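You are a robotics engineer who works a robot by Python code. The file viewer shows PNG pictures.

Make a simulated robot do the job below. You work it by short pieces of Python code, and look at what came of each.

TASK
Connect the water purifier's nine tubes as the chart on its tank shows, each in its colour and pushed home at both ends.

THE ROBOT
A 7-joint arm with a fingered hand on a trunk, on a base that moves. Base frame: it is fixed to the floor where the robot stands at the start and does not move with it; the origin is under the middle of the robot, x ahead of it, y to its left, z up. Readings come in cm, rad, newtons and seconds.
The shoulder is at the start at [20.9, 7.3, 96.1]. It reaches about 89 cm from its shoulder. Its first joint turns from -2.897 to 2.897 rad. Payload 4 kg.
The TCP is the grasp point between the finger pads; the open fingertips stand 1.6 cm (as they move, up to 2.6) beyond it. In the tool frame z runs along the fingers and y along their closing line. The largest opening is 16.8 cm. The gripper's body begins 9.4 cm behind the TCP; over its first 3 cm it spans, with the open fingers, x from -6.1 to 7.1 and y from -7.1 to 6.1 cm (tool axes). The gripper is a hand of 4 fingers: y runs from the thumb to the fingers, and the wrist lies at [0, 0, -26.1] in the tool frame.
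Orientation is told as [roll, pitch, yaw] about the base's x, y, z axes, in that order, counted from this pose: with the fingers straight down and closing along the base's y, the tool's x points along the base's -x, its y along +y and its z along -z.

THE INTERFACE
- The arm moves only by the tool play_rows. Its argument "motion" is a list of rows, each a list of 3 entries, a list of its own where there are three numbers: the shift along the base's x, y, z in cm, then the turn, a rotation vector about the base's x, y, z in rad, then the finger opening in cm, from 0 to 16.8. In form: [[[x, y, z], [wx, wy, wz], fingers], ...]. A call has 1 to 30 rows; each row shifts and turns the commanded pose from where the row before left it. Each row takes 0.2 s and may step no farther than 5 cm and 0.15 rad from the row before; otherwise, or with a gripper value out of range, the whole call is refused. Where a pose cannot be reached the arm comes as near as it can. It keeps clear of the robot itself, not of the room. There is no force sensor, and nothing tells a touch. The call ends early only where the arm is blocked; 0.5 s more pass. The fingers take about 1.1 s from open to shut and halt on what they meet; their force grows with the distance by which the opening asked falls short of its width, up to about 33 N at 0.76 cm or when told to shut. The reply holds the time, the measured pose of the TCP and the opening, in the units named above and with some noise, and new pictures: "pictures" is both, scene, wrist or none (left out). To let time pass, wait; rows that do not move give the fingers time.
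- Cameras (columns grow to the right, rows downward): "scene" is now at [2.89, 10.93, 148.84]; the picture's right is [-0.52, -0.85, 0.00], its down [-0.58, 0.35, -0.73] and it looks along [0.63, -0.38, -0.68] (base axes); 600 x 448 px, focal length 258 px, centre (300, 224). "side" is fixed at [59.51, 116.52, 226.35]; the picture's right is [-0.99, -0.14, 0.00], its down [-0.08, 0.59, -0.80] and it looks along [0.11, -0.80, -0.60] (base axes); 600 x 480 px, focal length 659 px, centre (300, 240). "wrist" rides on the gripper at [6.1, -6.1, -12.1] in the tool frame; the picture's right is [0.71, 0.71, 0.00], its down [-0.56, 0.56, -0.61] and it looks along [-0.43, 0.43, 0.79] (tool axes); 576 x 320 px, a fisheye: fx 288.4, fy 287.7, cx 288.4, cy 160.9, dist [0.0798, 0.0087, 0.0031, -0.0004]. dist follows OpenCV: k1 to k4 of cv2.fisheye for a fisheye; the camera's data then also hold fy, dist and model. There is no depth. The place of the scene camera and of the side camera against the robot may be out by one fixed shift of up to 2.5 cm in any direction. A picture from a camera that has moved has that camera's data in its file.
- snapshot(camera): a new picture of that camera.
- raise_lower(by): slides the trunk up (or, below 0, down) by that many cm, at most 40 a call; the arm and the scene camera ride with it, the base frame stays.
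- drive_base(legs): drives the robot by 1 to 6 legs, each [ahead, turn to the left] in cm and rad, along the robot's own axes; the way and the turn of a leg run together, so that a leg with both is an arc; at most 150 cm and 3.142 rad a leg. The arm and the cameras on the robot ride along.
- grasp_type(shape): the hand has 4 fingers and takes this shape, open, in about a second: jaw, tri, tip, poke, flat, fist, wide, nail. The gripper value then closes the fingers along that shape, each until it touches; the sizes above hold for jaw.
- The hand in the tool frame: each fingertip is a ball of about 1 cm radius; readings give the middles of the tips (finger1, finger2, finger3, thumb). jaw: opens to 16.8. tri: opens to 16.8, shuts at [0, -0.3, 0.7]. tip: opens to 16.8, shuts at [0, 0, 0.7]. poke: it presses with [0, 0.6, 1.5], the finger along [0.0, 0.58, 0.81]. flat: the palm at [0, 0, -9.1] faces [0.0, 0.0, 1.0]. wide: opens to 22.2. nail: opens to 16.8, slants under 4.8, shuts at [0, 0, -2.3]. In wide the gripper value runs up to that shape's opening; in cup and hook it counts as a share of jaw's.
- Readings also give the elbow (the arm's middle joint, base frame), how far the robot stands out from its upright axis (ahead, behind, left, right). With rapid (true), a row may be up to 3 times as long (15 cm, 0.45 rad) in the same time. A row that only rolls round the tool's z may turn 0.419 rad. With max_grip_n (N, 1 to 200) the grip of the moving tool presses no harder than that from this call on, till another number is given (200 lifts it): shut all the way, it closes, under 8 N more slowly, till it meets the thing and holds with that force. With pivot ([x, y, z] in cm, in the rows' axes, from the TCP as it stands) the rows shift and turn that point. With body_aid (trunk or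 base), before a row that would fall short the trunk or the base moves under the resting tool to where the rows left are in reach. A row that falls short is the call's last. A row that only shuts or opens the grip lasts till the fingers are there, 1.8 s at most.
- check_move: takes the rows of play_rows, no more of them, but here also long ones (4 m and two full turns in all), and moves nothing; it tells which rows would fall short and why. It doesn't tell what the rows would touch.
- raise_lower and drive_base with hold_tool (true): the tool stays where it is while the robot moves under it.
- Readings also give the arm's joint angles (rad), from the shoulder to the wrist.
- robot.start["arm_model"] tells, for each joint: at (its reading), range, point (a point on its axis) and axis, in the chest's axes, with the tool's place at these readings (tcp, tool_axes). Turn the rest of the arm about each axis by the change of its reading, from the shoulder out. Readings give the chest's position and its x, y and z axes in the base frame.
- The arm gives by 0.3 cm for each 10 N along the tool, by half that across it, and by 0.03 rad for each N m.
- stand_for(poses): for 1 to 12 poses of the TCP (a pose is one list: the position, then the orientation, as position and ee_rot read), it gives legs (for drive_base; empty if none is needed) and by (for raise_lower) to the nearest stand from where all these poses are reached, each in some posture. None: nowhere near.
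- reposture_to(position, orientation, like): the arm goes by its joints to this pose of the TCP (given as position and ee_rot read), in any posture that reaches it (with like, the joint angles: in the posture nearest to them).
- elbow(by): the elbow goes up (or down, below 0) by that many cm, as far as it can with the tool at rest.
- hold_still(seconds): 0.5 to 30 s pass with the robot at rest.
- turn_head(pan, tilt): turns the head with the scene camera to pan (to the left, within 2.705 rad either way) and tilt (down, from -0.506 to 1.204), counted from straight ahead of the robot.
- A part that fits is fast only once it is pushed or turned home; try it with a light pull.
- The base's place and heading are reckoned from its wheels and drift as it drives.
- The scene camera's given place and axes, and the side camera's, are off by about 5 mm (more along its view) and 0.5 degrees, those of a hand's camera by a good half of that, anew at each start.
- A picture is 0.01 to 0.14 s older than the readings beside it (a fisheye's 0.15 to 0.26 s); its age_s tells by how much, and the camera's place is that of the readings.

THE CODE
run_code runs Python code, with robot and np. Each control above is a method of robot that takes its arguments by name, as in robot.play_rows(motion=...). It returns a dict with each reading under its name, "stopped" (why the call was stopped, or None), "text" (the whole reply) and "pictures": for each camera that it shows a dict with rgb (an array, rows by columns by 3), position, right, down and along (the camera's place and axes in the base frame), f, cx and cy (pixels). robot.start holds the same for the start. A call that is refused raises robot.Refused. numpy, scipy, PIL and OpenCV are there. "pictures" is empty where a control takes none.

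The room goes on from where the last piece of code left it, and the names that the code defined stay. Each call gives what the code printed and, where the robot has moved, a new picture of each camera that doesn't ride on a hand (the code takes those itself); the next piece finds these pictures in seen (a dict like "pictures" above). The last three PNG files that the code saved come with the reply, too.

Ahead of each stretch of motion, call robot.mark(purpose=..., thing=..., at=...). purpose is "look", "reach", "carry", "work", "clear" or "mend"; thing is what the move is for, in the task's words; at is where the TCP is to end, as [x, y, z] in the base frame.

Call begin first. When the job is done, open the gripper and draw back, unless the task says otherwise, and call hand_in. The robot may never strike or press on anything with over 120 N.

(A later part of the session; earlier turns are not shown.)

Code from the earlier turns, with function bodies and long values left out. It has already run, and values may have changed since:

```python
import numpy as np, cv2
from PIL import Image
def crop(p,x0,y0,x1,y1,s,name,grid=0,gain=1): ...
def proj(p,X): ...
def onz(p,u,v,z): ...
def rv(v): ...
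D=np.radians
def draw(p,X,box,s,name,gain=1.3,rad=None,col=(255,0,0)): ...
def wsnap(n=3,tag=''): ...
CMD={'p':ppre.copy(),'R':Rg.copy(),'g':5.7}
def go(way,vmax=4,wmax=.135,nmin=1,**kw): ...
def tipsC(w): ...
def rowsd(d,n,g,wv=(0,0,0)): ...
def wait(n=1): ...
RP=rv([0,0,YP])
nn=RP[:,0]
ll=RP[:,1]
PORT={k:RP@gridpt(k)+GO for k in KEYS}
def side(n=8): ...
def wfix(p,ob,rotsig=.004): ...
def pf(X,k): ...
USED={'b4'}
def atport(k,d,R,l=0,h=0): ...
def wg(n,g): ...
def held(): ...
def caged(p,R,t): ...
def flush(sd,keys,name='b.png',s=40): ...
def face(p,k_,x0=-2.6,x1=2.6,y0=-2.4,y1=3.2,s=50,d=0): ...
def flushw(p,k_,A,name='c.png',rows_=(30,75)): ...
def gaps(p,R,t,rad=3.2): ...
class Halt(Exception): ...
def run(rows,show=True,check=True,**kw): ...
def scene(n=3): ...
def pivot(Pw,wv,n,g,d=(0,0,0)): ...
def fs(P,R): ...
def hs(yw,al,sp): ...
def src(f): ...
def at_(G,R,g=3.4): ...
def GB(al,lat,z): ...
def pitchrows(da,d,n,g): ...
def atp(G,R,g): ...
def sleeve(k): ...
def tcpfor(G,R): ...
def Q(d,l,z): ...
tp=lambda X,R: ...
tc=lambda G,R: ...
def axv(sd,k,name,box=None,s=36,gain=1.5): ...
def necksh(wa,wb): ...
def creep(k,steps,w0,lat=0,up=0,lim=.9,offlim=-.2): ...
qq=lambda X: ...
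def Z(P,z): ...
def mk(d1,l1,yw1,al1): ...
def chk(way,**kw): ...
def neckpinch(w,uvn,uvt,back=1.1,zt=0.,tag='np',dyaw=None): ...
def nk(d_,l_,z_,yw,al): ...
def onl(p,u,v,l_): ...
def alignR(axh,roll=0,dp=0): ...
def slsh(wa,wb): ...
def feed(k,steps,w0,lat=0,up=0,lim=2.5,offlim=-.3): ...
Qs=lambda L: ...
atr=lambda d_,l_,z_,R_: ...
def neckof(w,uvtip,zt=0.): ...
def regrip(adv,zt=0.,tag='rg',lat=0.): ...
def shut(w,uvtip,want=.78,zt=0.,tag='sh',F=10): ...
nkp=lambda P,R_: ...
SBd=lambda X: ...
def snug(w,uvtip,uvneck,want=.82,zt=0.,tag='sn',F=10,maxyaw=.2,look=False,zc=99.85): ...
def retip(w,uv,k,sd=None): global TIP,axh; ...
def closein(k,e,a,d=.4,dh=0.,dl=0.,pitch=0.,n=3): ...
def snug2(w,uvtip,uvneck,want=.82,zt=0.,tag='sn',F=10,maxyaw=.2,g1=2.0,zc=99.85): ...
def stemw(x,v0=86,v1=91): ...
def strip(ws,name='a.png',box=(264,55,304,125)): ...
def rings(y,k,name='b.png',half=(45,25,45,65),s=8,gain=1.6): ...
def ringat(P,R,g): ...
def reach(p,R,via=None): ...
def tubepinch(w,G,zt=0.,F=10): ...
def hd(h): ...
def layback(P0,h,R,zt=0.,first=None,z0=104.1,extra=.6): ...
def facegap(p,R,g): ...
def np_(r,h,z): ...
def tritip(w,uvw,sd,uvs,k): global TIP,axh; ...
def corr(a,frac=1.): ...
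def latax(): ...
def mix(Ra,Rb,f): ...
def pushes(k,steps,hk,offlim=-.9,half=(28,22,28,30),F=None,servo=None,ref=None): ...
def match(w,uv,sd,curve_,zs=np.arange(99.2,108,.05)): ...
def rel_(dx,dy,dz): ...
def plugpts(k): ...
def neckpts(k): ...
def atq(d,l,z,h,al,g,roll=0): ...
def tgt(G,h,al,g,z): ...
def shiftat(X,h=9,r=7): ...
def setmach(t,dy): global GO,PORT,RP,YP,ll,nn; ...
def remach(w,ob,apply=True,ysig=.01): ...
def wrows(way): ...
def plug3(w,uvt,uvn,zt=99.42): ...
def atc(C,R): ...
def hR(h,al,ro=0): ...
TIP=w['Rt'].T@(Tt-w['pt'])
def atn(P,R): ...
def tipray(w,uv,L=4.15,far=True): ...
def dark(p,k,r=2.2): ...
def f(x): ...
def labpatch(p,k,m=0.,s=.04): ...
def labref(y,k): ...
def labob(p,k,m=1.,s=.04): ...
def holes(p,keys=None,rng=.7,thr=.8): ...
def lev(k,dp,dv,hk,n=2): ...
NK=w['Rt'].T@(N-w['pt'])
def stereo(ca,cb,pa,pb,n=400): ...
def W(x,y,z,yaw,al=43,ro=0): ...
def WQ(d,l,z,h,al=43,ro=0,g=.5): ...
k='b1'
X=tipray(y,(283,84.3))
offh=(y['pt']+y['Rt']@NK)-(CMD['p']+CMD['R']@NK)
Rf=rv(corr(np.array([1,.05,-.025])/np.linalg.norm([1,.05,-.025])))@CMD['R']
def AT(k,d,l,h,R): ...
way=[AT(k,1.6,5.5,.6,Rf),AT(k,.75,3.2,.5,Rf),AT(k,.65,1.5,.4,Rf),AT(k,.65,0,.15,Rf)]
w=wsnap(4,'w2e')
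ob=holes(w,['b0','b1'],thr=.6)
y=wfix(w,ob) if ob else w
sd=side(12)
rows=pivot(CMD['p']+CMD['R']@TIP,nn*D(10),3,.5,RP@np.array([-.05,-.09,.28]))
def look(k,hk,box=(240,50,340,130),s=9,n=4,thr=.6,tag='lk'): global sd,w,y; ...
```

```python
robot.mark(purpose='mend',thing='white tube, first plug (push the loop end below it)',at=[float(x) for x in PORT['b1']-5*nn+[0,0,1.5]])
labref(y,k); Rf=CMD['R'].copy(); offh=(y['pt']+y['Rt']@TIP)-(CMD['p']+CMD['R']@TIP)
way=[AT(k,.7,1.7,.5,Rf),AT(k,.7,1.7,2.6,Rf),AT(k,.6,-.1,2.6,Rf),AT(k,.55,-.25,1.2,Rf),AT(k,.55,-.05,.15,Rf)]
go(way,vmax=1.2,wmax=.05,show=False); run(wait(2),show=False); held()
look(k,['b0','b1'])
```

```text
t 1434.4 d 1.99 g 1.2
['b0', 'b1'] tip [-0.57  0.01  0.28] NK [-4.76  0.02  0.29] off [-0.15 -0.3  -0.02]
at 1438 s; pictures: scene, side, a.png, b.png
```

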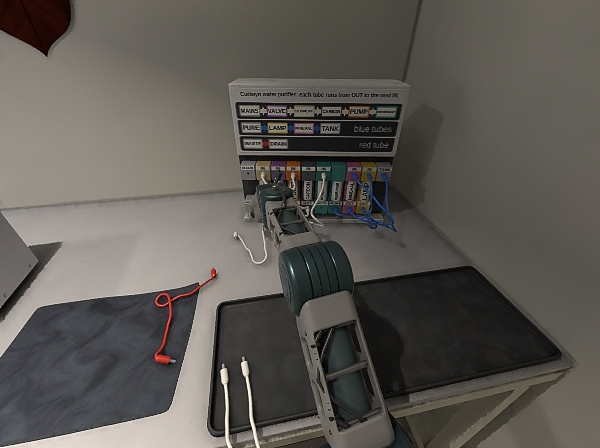

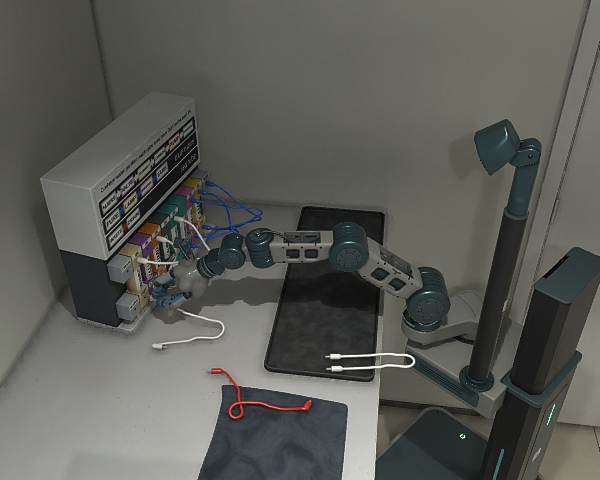

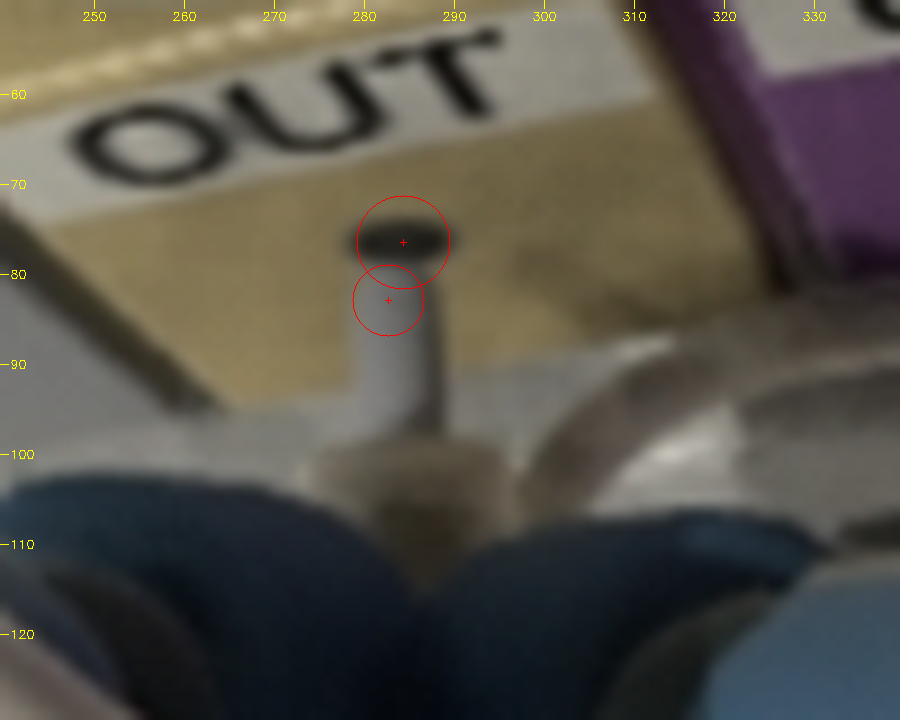

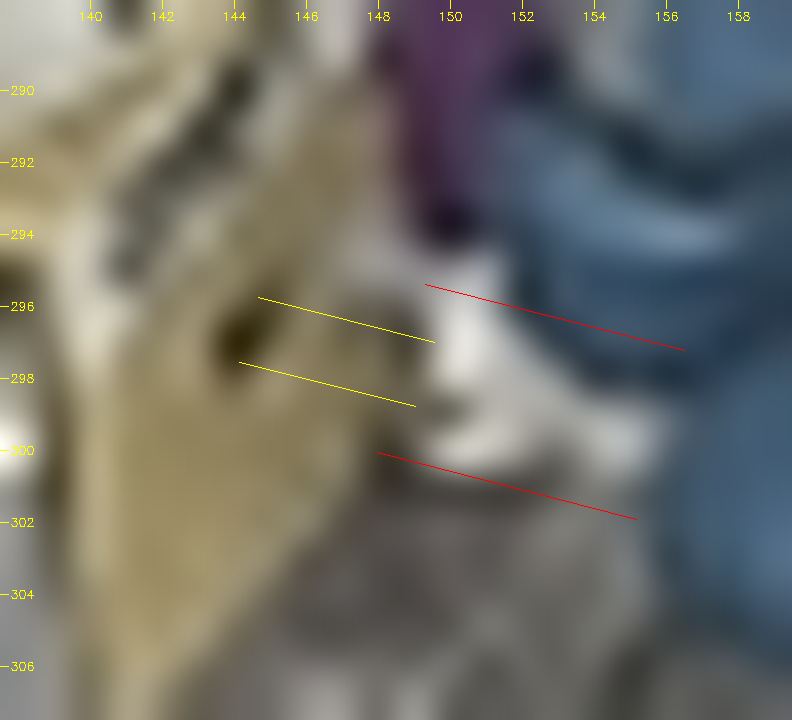

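```python
e,a=tritip(y,(283.3,80.3),sd,(146.3,294.1),k); X=tipray(y,(283.3,80.3),L=4.2); print(pf(X,k),proj(sd,X))
crop(sd,141,288,159,304,44,'b.png',grid=2,gain=1.3)
```

```text
tip [-0.65 -0.23  0.9 ] res [0.07, 0.07] len 4.17 axis [ 0.99 -0.06  0.15] rel 50.5 1.2
rel 46.5 lat 1.0 world pitch 4.6 head -2.4
[-0.58 -0.15  0.62] [146.29 295.05]
at 1438 s; pictures: b.png
```

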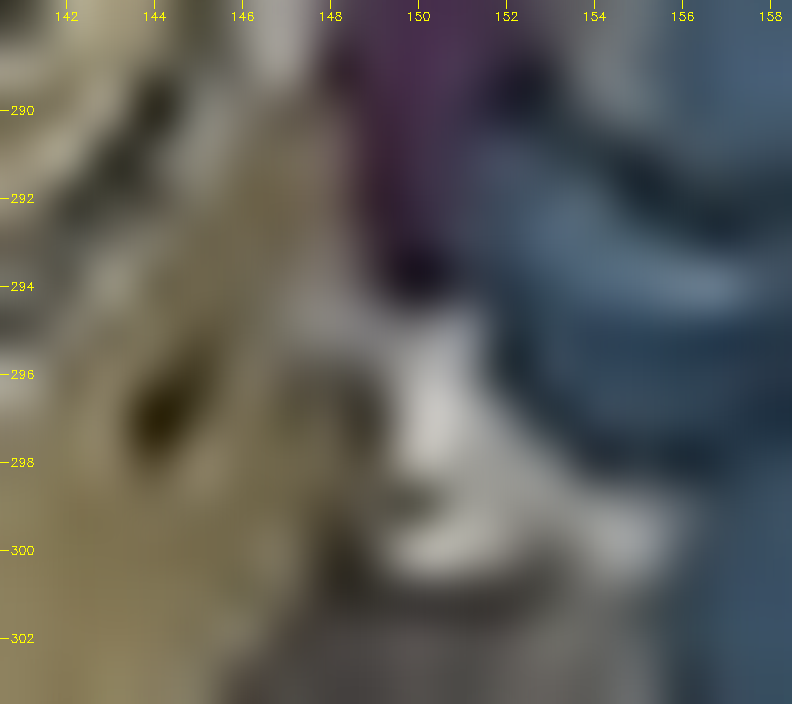

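```python
e,a=tritip(y,(283.3,80.3),sd,(146.3,294.85),k)
robot.mark(purpose='work',thing='white tube into SEDIMENT OUT',at=[float(x) for x in PORT[k]-3.3*nn+[0,0,1]])
a2=np.array([a[0],a[1],a[2]*.4]); a2/=np.linalg.norm(a2)
run(pivot(CMD['p']+CMD['R']@TIP,corr(a2),2,.5,RP@(np.array([-.45,0,0])-e))+wait(2),show=False)
look(k,['b0','b1'],box=(255,55,320,115),s=12)
```

```text
tip [-0.6  -0.18  0.7 ] res [0.02, 0.02] len 4.19 axis [ 0.99 -0.05  0.1 ] rel 47.6 1.1
['b0', 'b1'] tip [-0.49 -0.01 -0.03] NK [-4.68 -0.   -0.29] off [-0.2  -0.31 -0.07]
at 1442 s; pictures: scene, side, a.png, b.png
```

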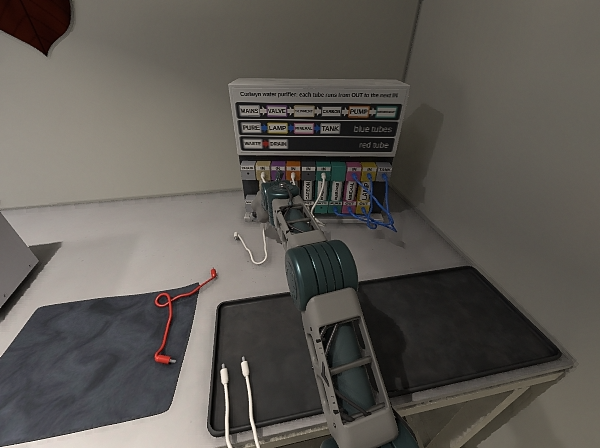

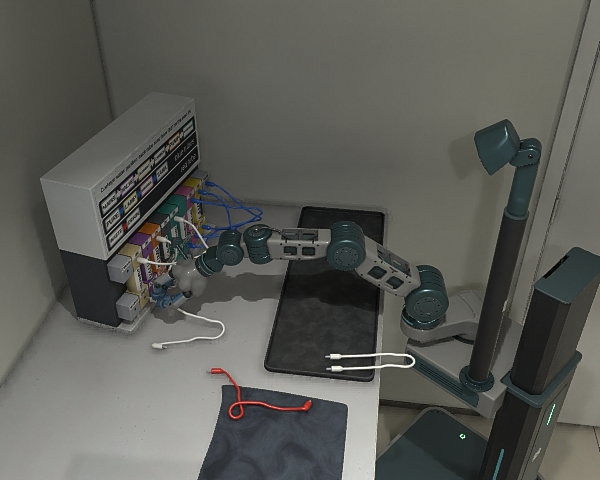

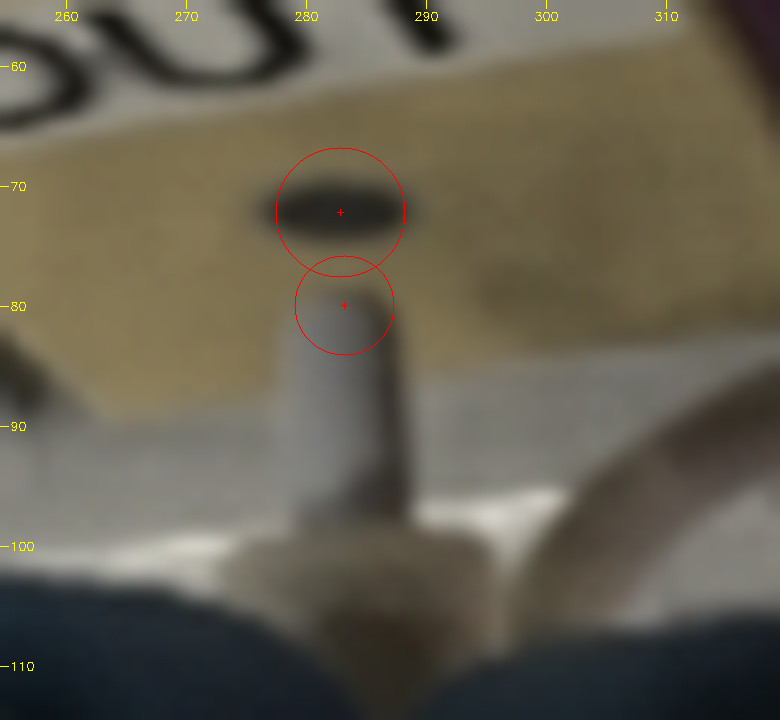

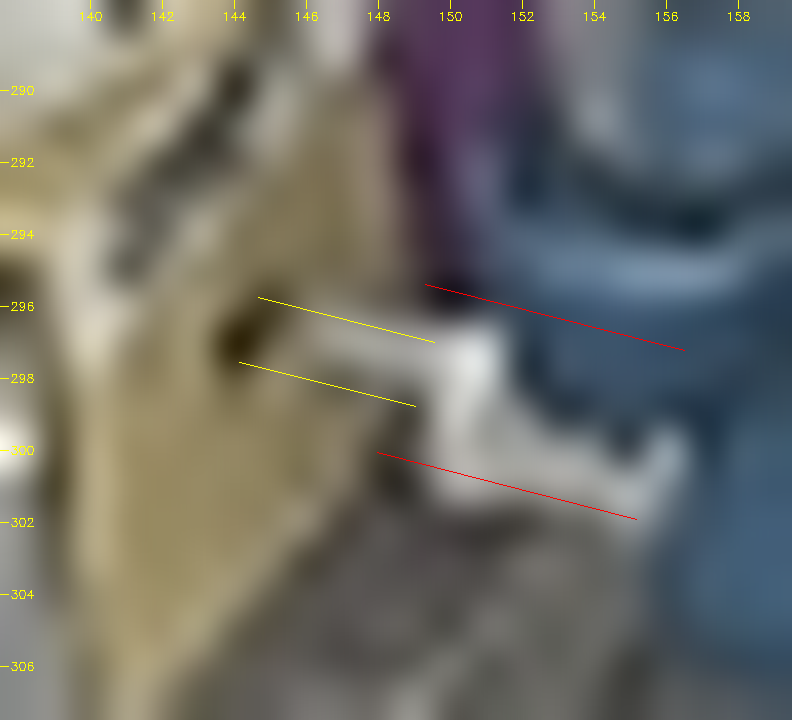

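```python
labref(y,k); HK=['b0','Lb1']
w2=feed(k,[.4,.3,.3],w,lat=.0,up=-.02); held()
sd=side(12); axv(sd,k,'b.png')
```

```text
step 0.4 shift (np.float64(0.8), np.float64(0.2), 0.85) d 1.99 off [-0.18 -0.58 -0.09] tip [-0.07 -0.29 -0.07]
step 0.3 shift (np.float64(0.0), np.float64(0.4), 0.83) d 1.99 off [-0.21 -0.48 -0.16] tip [ 0.2  -0.19 -0.14]
step 0.3 shift (np.float64(0.6), np.float64(1.2), 0.77) d 1.99 off [-0.33 -0.34 -0.17] tip [ 0.37 -0.04 -0.15]
t 1447.3 d 1.99 g 1.09
at 1447 s; pictures: scene, side, a.png, b.png
```

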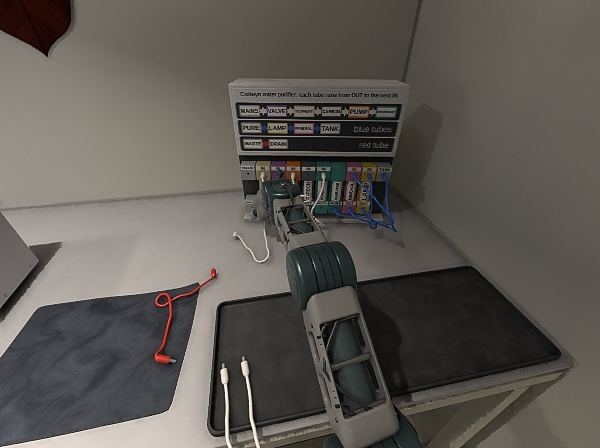

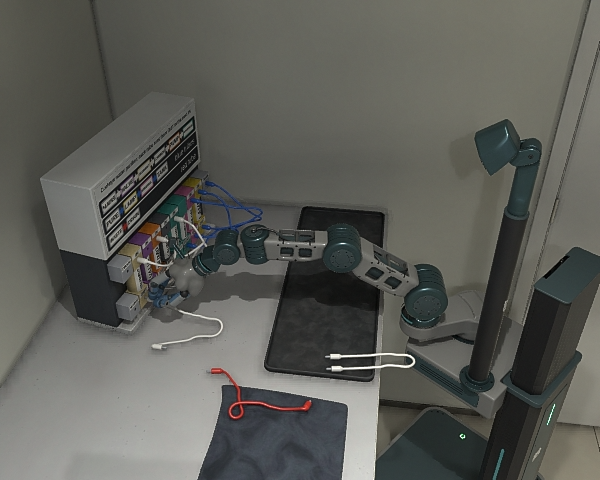

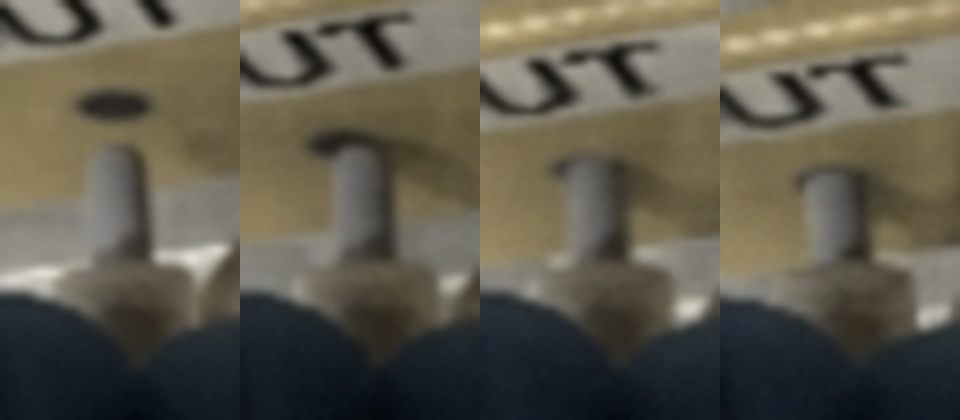

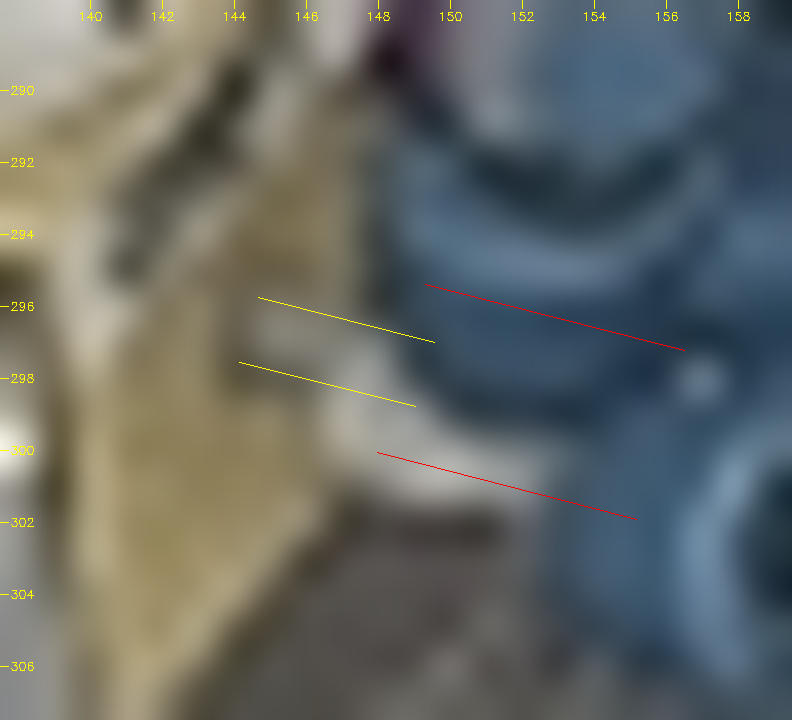

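```python
y=lev(k,4,[.2,-.03,.2],HK); y=lev(k,4,[.2,-.05,.17],HK)
y=pushes(k,[.25,.25,.25],HK,offlim=-.95,F=28,servo=(-.05,.0),ref=NK)
sd=side(14); flush(sd,['b1','b2'],'b.png'); axv(sd,k,'c.png')
```

```text
2 NK [-3.65 -0.02 -0.15] off [-0.37 -0.29 -0.1 ] d 1.99
1 NK [-3.51 -0.01  0.19] off [-0.43 -0.23  0.06] d 1.99
0 1 pt [-3.51 -0.    0.19] off [-0.43 -0.22  0.06] d 1.99 1.12
0.25 1 pt [-3.4   0.03  0.05] off [-0.57 -0.14  0.06] d 1.99 1.1
0.25 1 pt [-3.28  0.07 -0.02] off [-0.69 -0.03  0.03] d 1.99 1.11
0.25 1 pt [-3.23  0.01  0.04] off [-0.89  0.01  0.08] d 1.99 1.11
at 1452 s; pictures: scene, side, a.png, b.png, c.png
```

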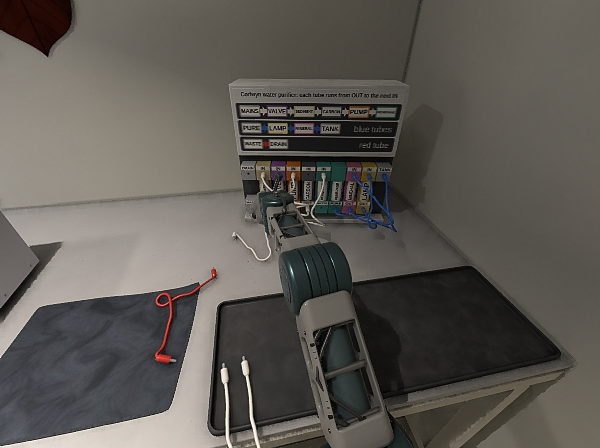

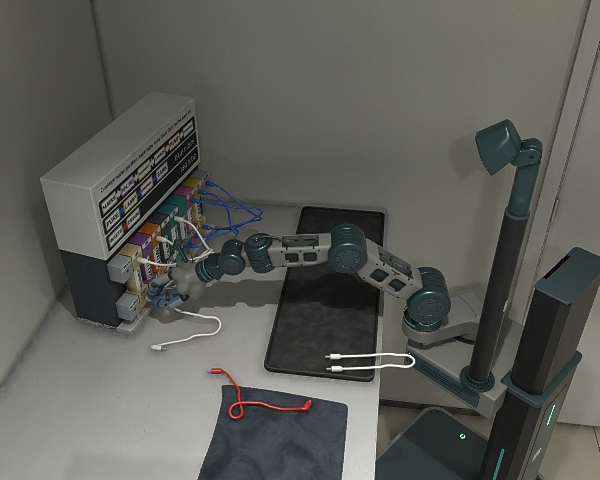

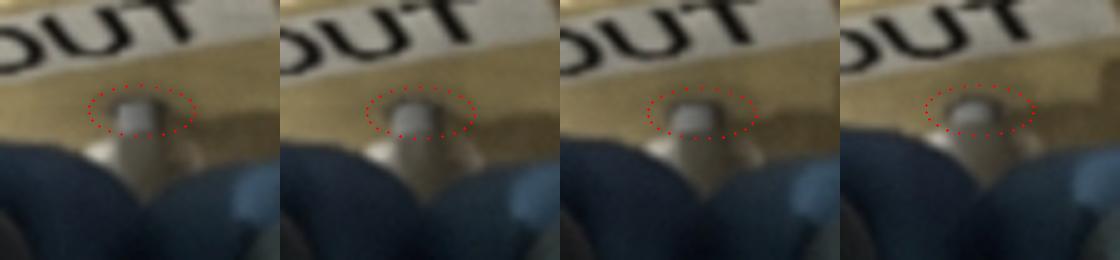

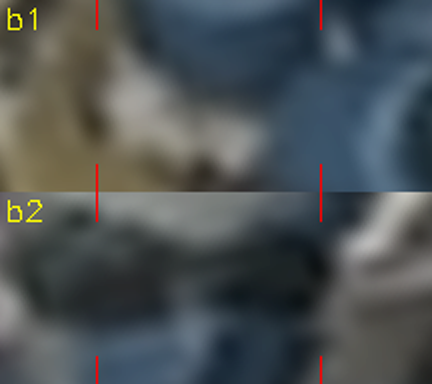

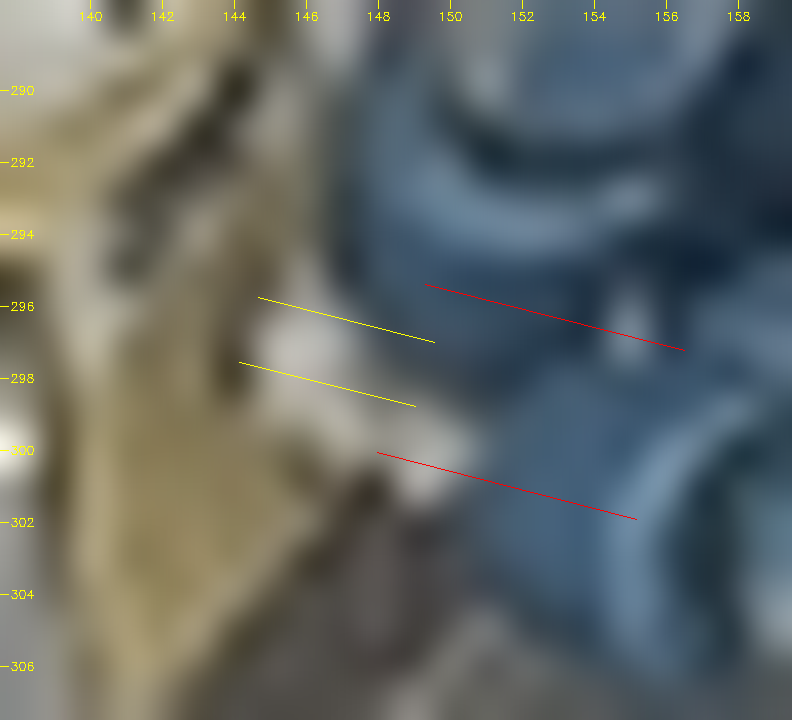

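```python
run(rowsd(RP@np.array([0,-.2,.06]),1,.5)+wait(1),show=False,check=False)
y=pushes(k,[.12,.12],HK,offlim=-1.1,F=30,servo=(-.15,.1),ref=NK)
sd=side(14); axv(sd,k,'c.png')
```

```text
0 1 pt [-3.22 -0.05  0.09] off [-0.88  0.15  0.06] d 1.99 1.11
0.12 1 pt [-3.11 -0.07  0.04] off [-0.89  0.22  0.  ] d 1.99 1.11
0.12 1 pt [-3.07 -0.13  0.12] off [-0.96  0.23  0.03] d 1.99 1.12
at 1456 s; pictures: scene, side, a.png, c.png
```

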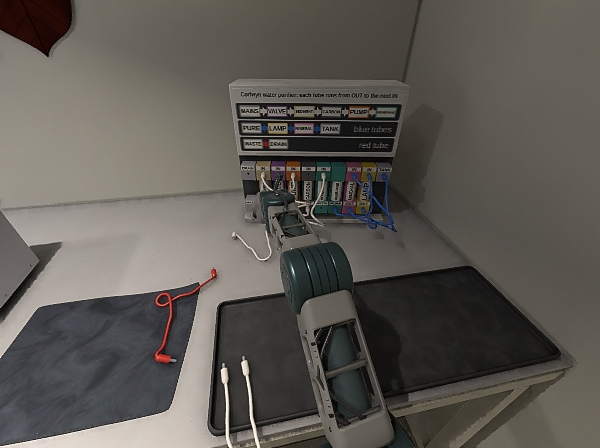

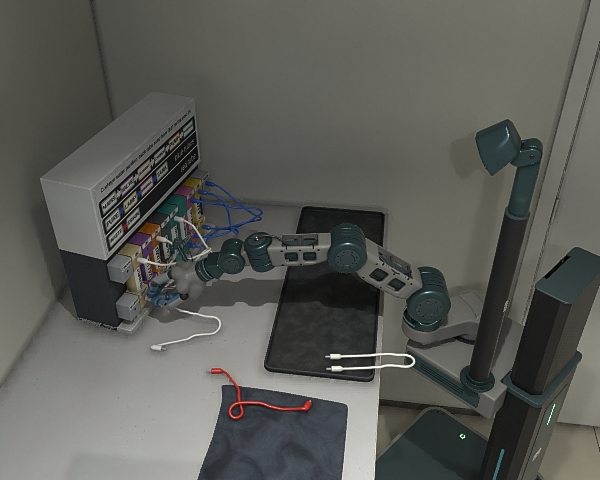

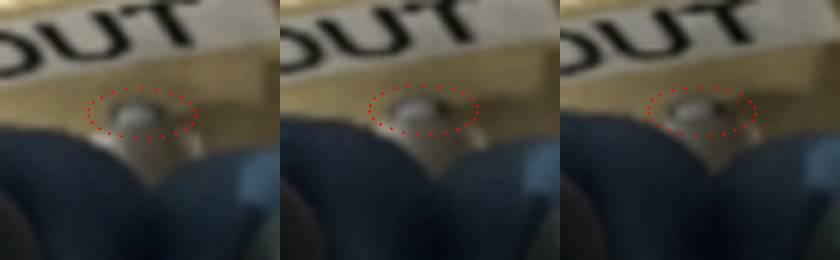

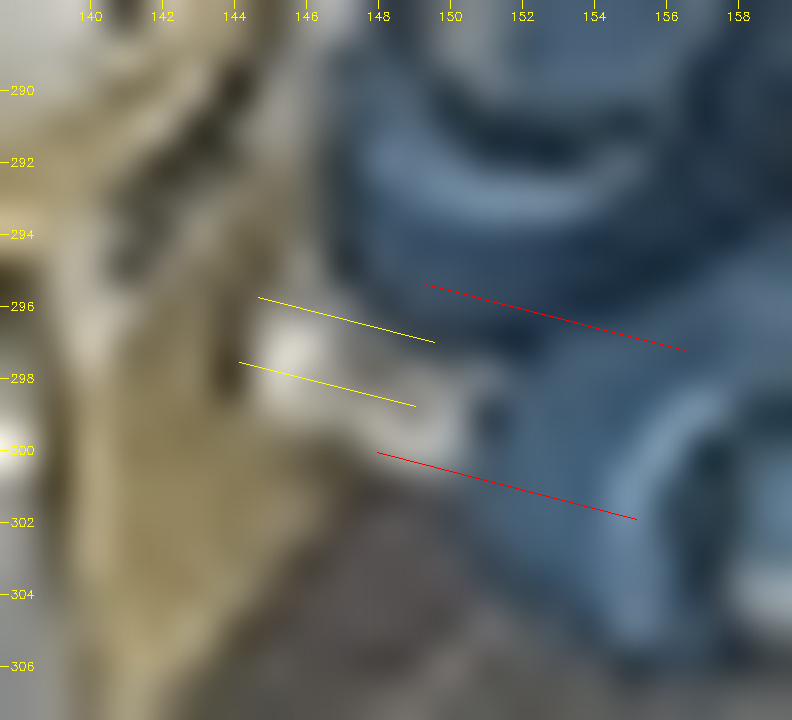

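```python
def axw(k,HK,gap=.35,gain=2.2,name='a.png',n=10):
    global w,y
    w=wsnap(n,'axw'); ob=holes(w,HK,thr=.6); y=wfix(w,ob) if ob else w; print(list(ob),pf(y['pt']+y['Rt']@NK,k),[pf(x,k).round(2) for x in tipsC(y)],RP.T@(y['pt']-CMD['p']))
    a_=np.linspace(0,2*np.pi,28); C=np.vstack([PORT[k]-d_*nn+r_*(np.cos(a_)[:,None]*ll+np.sin(a_)[:,None]*np.array([0,0,1.])) for d_,r_ in ((gap,.65),(0,.33))]+[[PORT[k]-d_*nn for d_ in np.arange(0,7,.5)]])
    x0,y0,s=245,70,9; im=cv2.resize(np.clip(y['rgb'][y0:y0+115,x0:x0+90]*gain,0,255).astype(np.uint8),None,fx=s,fy=s,interpolation=cv2.INTER_CUBIC)
    for q in proj(y,C): cv2.circle(im,(int((q[0]+.5-x0)*s),int((q[1]+.5-y0)*s)),1,(255,0,0),-1)
    Image.fromarray(im).save(name)
axw(k,HK)
```

```text
['b1'] [-2.92 -0.11  0.08] [array([-2.47, -1.32,  1.37]), array([-3.31, -1.3 , -0.12]), array([-3.36,  0.57,  0.55]), array([-2.37, -0.07,  1.98])] [-0.82  0.25 -0.01]
at 1459 s; pictures: a.png
```

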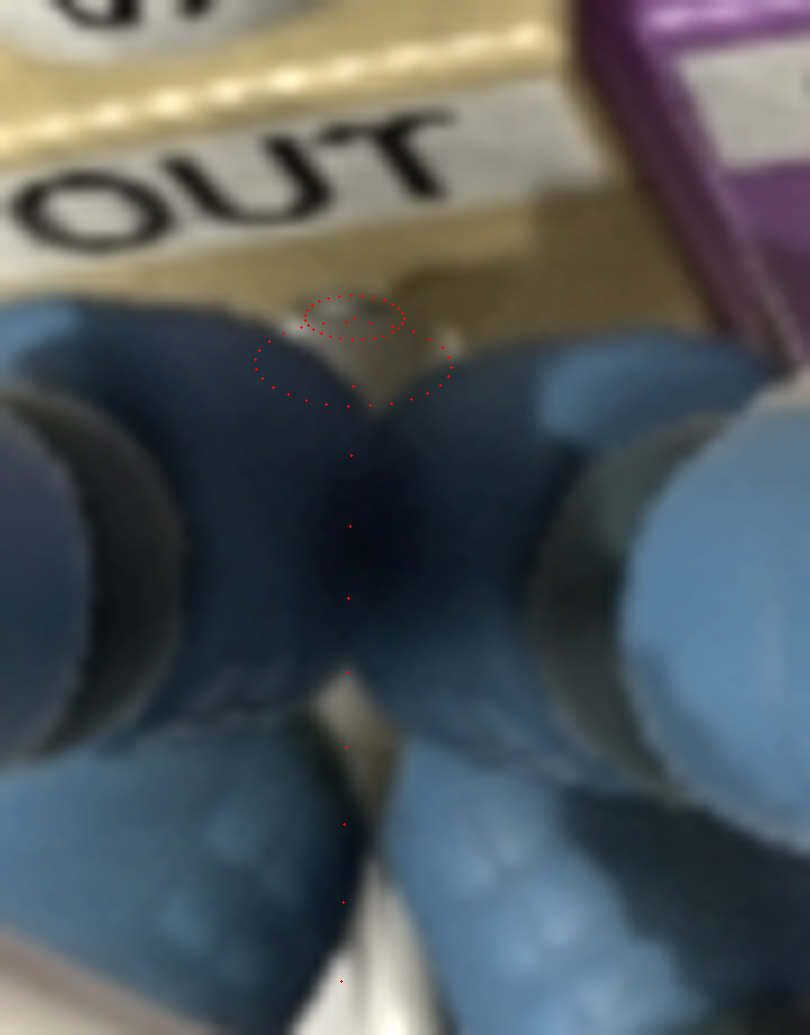

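```python
run(rowsd(RP@np.array([.05,.2,-.02]),1,.5)+wait(2),show=False,check=False)
y=pushes(k,[.12],HK,offlim=-1.1,F=32,servo=(.04,.06),ref=NK)
sd=side(14); axv(sd,k,'c.png'); axw(k,HK,gap=0,name='b.png',n=5)
```

```text
0 1 pt [-2.78 -0.03 -0.  ] off [-0.73  0.13 -0.08] d 1.99 1.12
0.12 1 pt [-2.66 -0.05  0.18] off [-0.73  0.05  0.05] d 1.99 1.12
['b1'] [-2.66 -0.05  0.18] [array([-2.21, -1.27,  1.47]), array([-3.05, -1.24, -0.02]), array([-3.1 ,  0.63,  0.66]), array([-2.11, -0.02,  2.08])] [-0.73  0.04  0.06]
at 1464 s; pictures: scene, side, a.png, c.png, b.png
```

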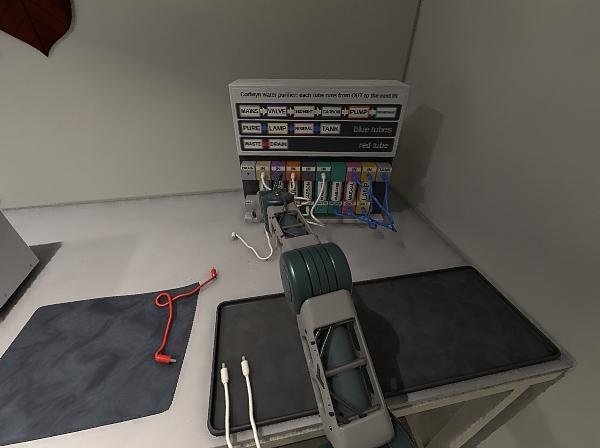

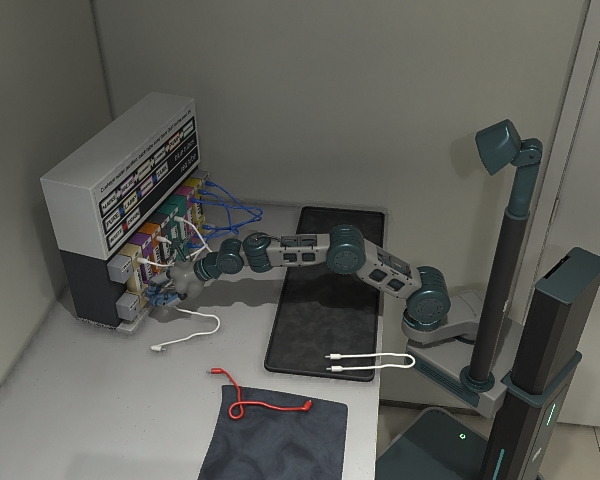

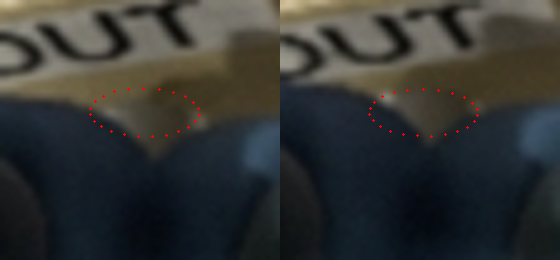

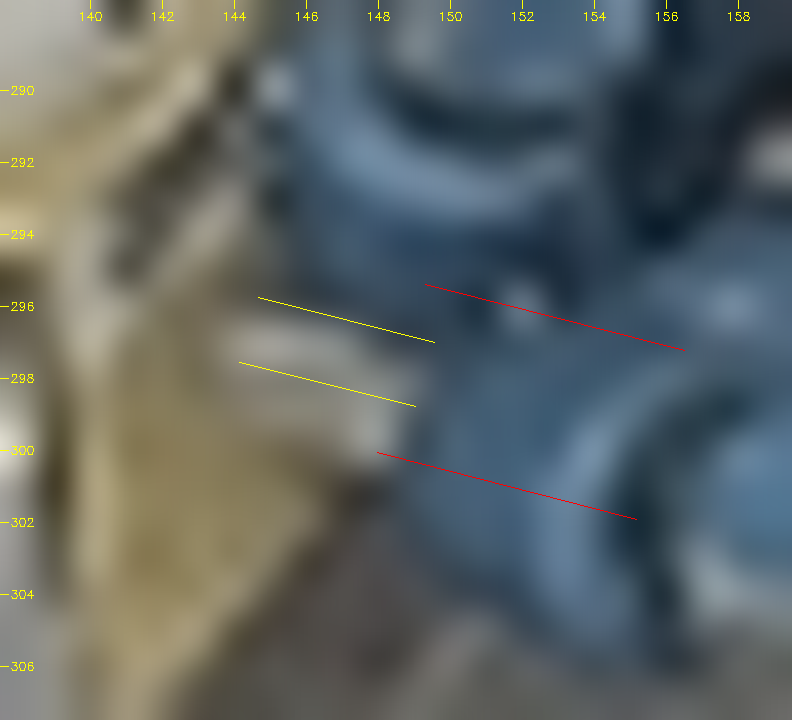

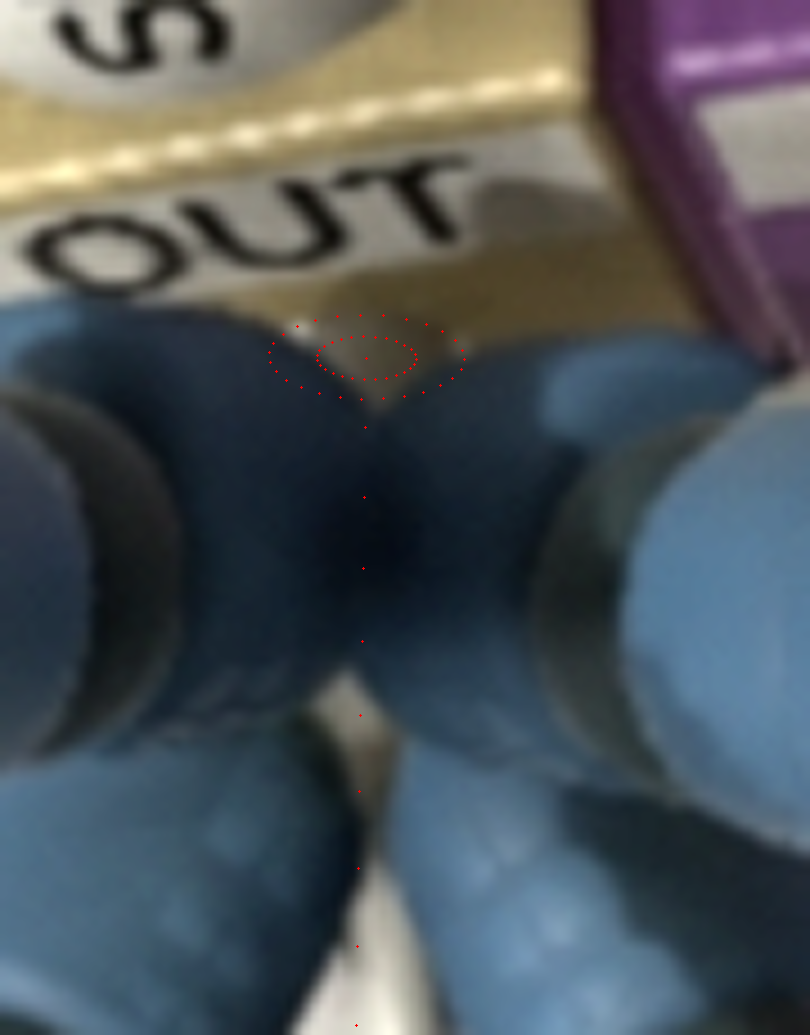

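```python
y=pushes(k,[.2],HK,offlim=-1.1,F=32,ref=NK)
run(rowsd(-.75*nn,1,.5),show=False,check=False)
run(rowsd(-.55*nn,2,.5)+wait(1),max_grip_n=8,show=False,check=False)
axw(k,HK,gap=0,name='b.png',n=5)
sd=side(14); axv(sd,k,'c.png')
```

```text
0 1 pt [-2.66 -0.05  0.18] off [-0.73  0.04  0.06] d 1.99 1.12
0.2 1 pt [-2.56  0.02  0.14] off [-0.83  0.12  0.01] d 2.07 1.11
['b1'] [-2.96 -0.24  0.16] [array([-2.54, -1.46,  1.45]), array([-3.36, -1.42, -0.05]), array([-3.56,  0.53,  0.61]), array([-2.44, -0.21,  2.07])] [ 0.05 -0.14  0.03]
at 1467 s; pictures: scene, side, a.png, b.png, c.png
```

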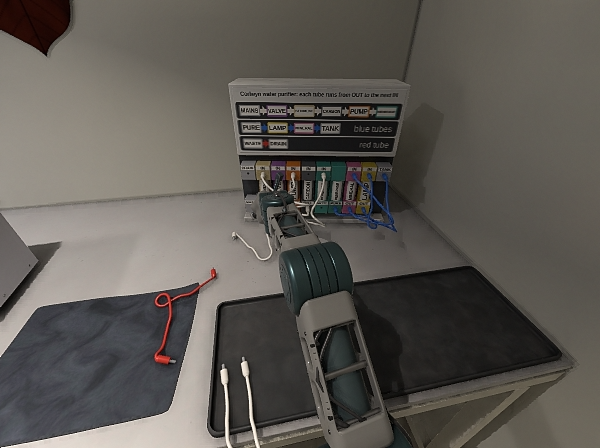

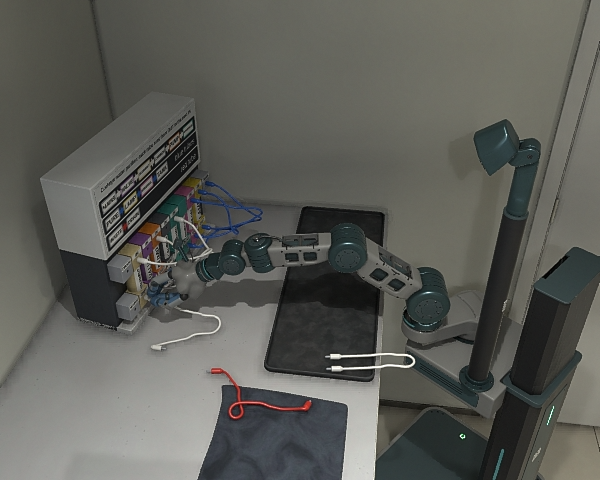

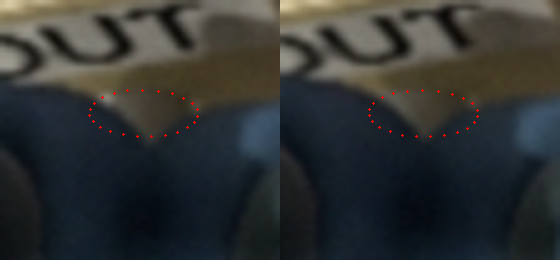

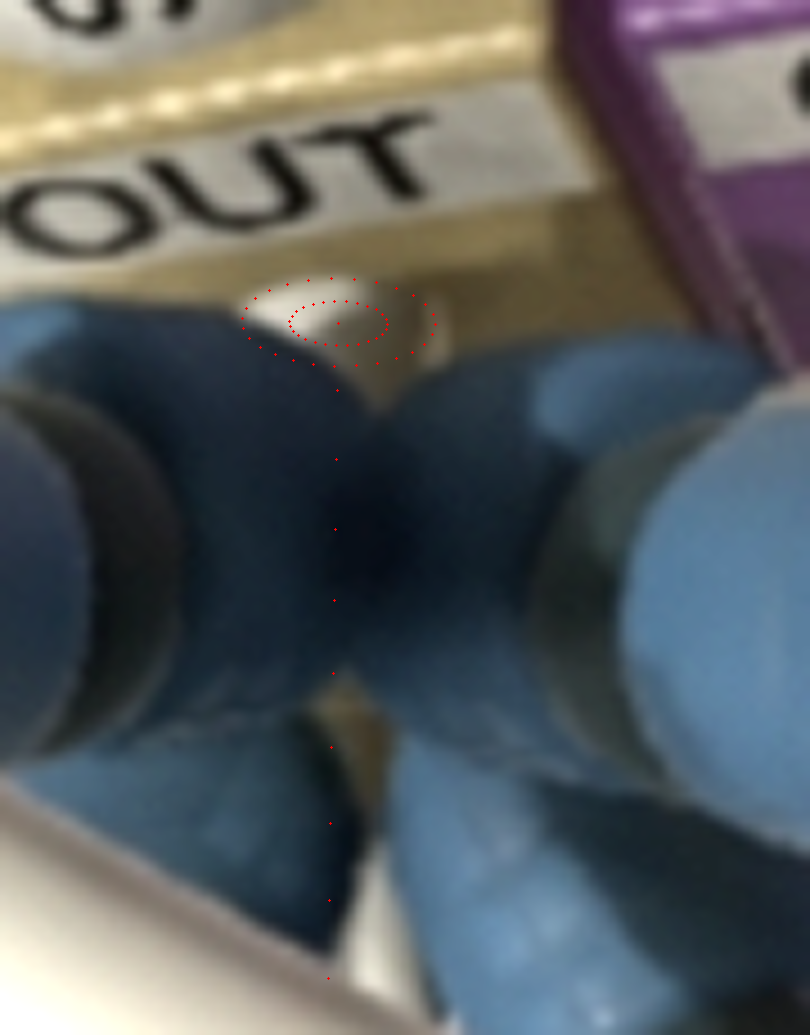

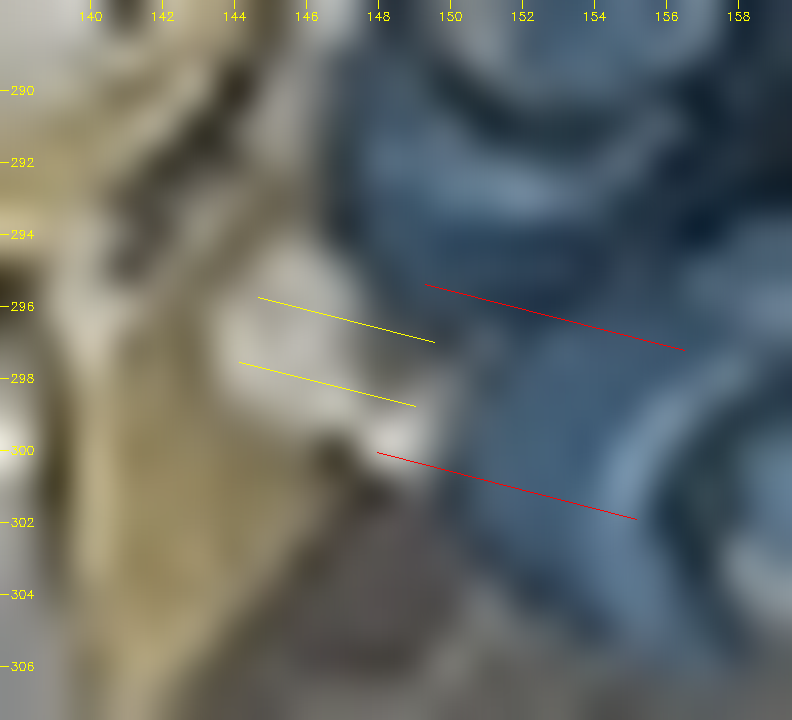

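```python
USED.add('b1')
robot.mark(purpose='clear',thing='white tube, SEDIMENT OUT end',at=[float(x) for x in Q(14,20,110)])
run(rowsd(.2*nn+.2*ll,1,3.0)+wg(2,3.0),show=False,check=False,max_grip_n=10)
way=[WQ(4.3,10.6,107.7,0,38,17,3.0),WQ(7,13.5,109.5,3,40,10,3.0),WQ(12,19,110,10,42,2,3.0)]
go(way,vmax=3,wmax=.09,show=False); run(wait(1),show=False)
sd=side(14); sc=scene(14); flush(sd,['b1','b2'],'c.png')
crop(sd,135,285,235,365,10,'a.png',grid=10,gain=1.2); 
w=wsnap(3,'w2f'); draw(w,tipsC(w),(0,0,576,320),2,'b.png',1.3)
```

```text
at 1470 s; pictures: scene, side, c.png, a.png, b.png
```

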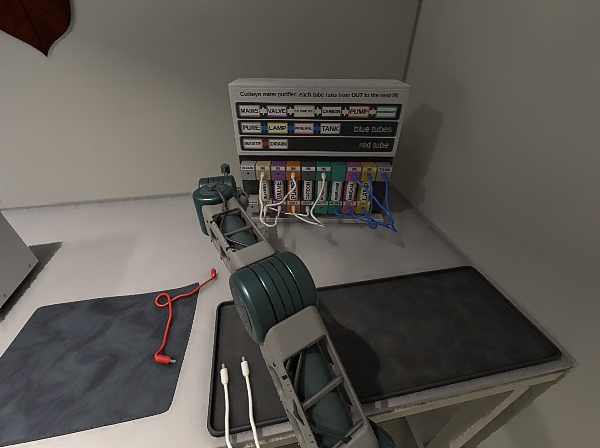

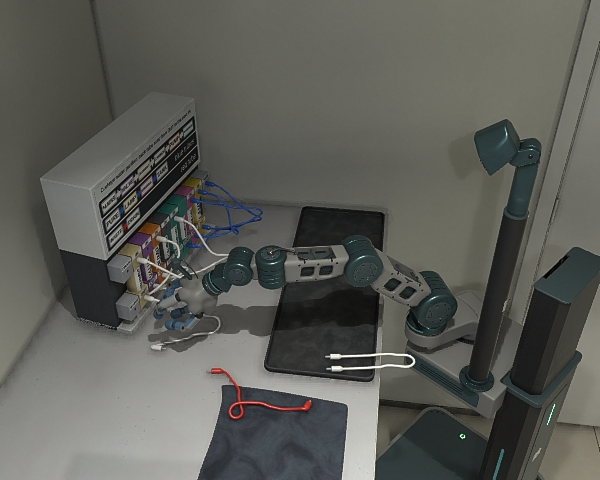

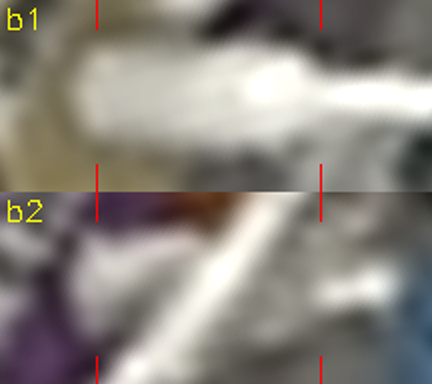

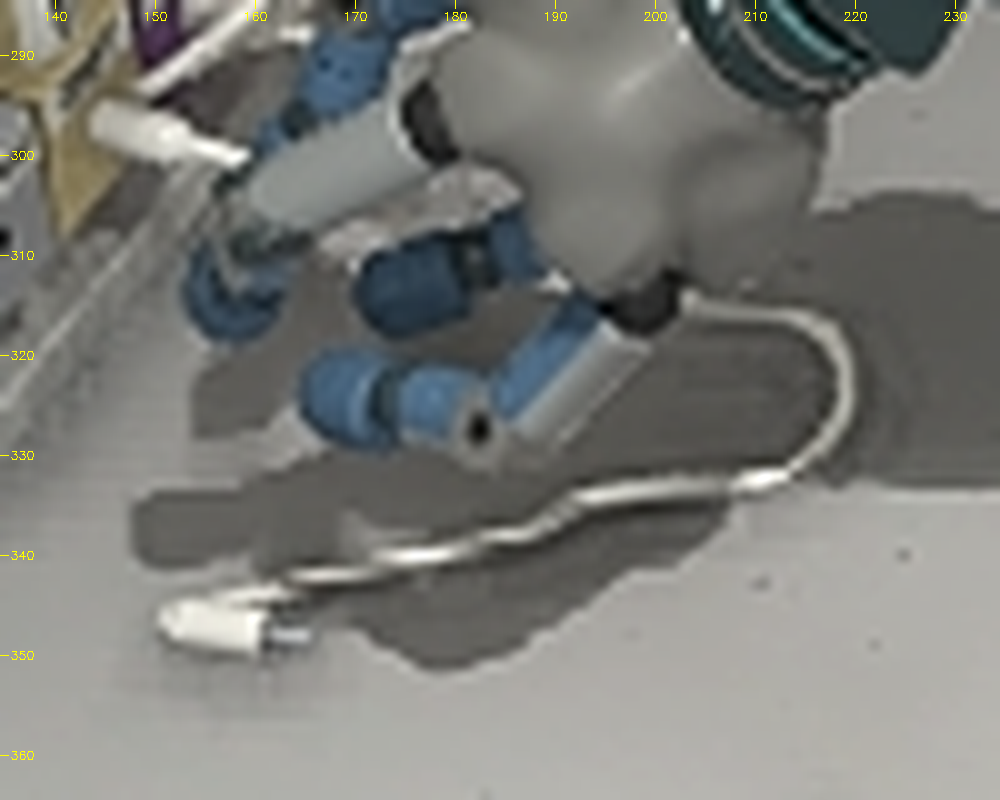

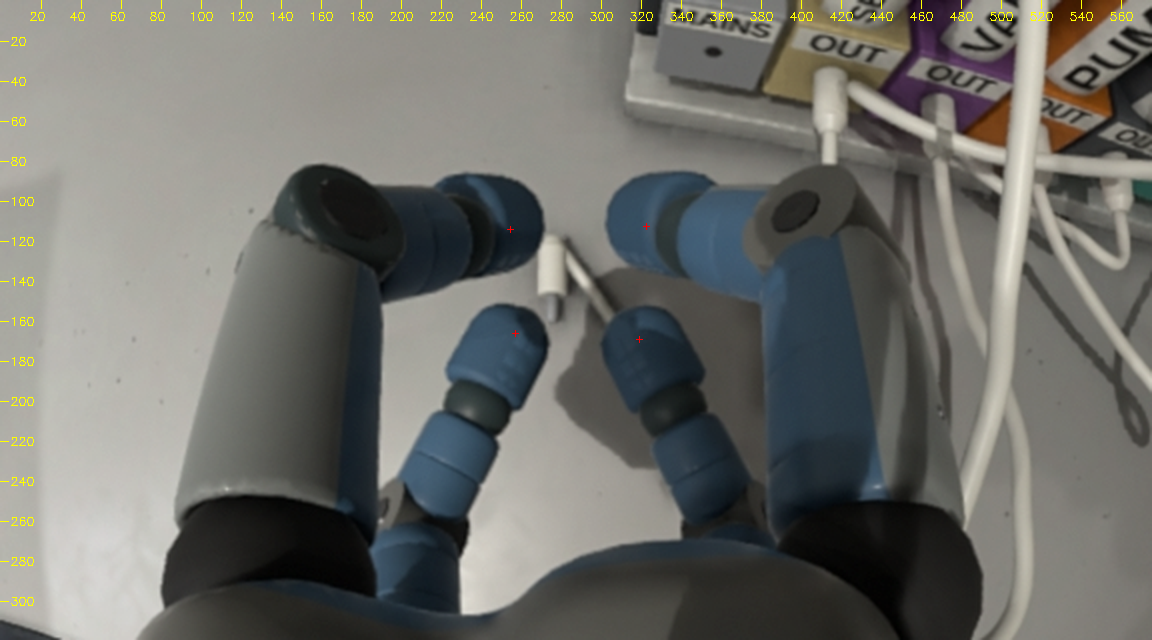

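```python
Nn_=onz(w,279,118.5,99.75); Tt_=onz(w,275.5,160,99.7); pts=[onz(w,*uv,99.55) for uv in ((284,124),(293,139),(304,158))]
print(qq(Nn_),qq(Tt_),qq(np.array(pts)),qq(np.array([onz(sd,*uv,99.5) for uv in ((163,342.5),(176,340),(187,337.5),(200,333.3),(213,331.5),(219,323))])))
G=pts[1]*.3+pts[2]*.7
for h in (30,38,45):
    for al in (43,38):
        R=hR(h,al); print(h,al,reach(at_(Z(G,100.1),R,2.),R),reach(at_(Z(pts[0],104.5),R,2.),R))
```

```text
[[ 7.3  20.25 99.75]] [[11.3  19.84 99.7 ]] [[ 7.71 19.7  99.55]
 [ 9.02 18.61 99.55]
 [10.64 17.29 99.55]] [[ 9.24 18.09 99.5 ]
 [12.03 16.12 99.5 ]
 [14.35 14.32 99.5 ]
 [16.9  11.74 99.5 ]
 [19.88  9.95 99.5 ]
 [20.    6.43 99.5 ]]
30 43 ok ok
30 38 ok ok
38 43 ok ok
38 38 ok ok
45 43 ok ok
45 38 ok ok
at 1470 s; pictures: scene, side
```

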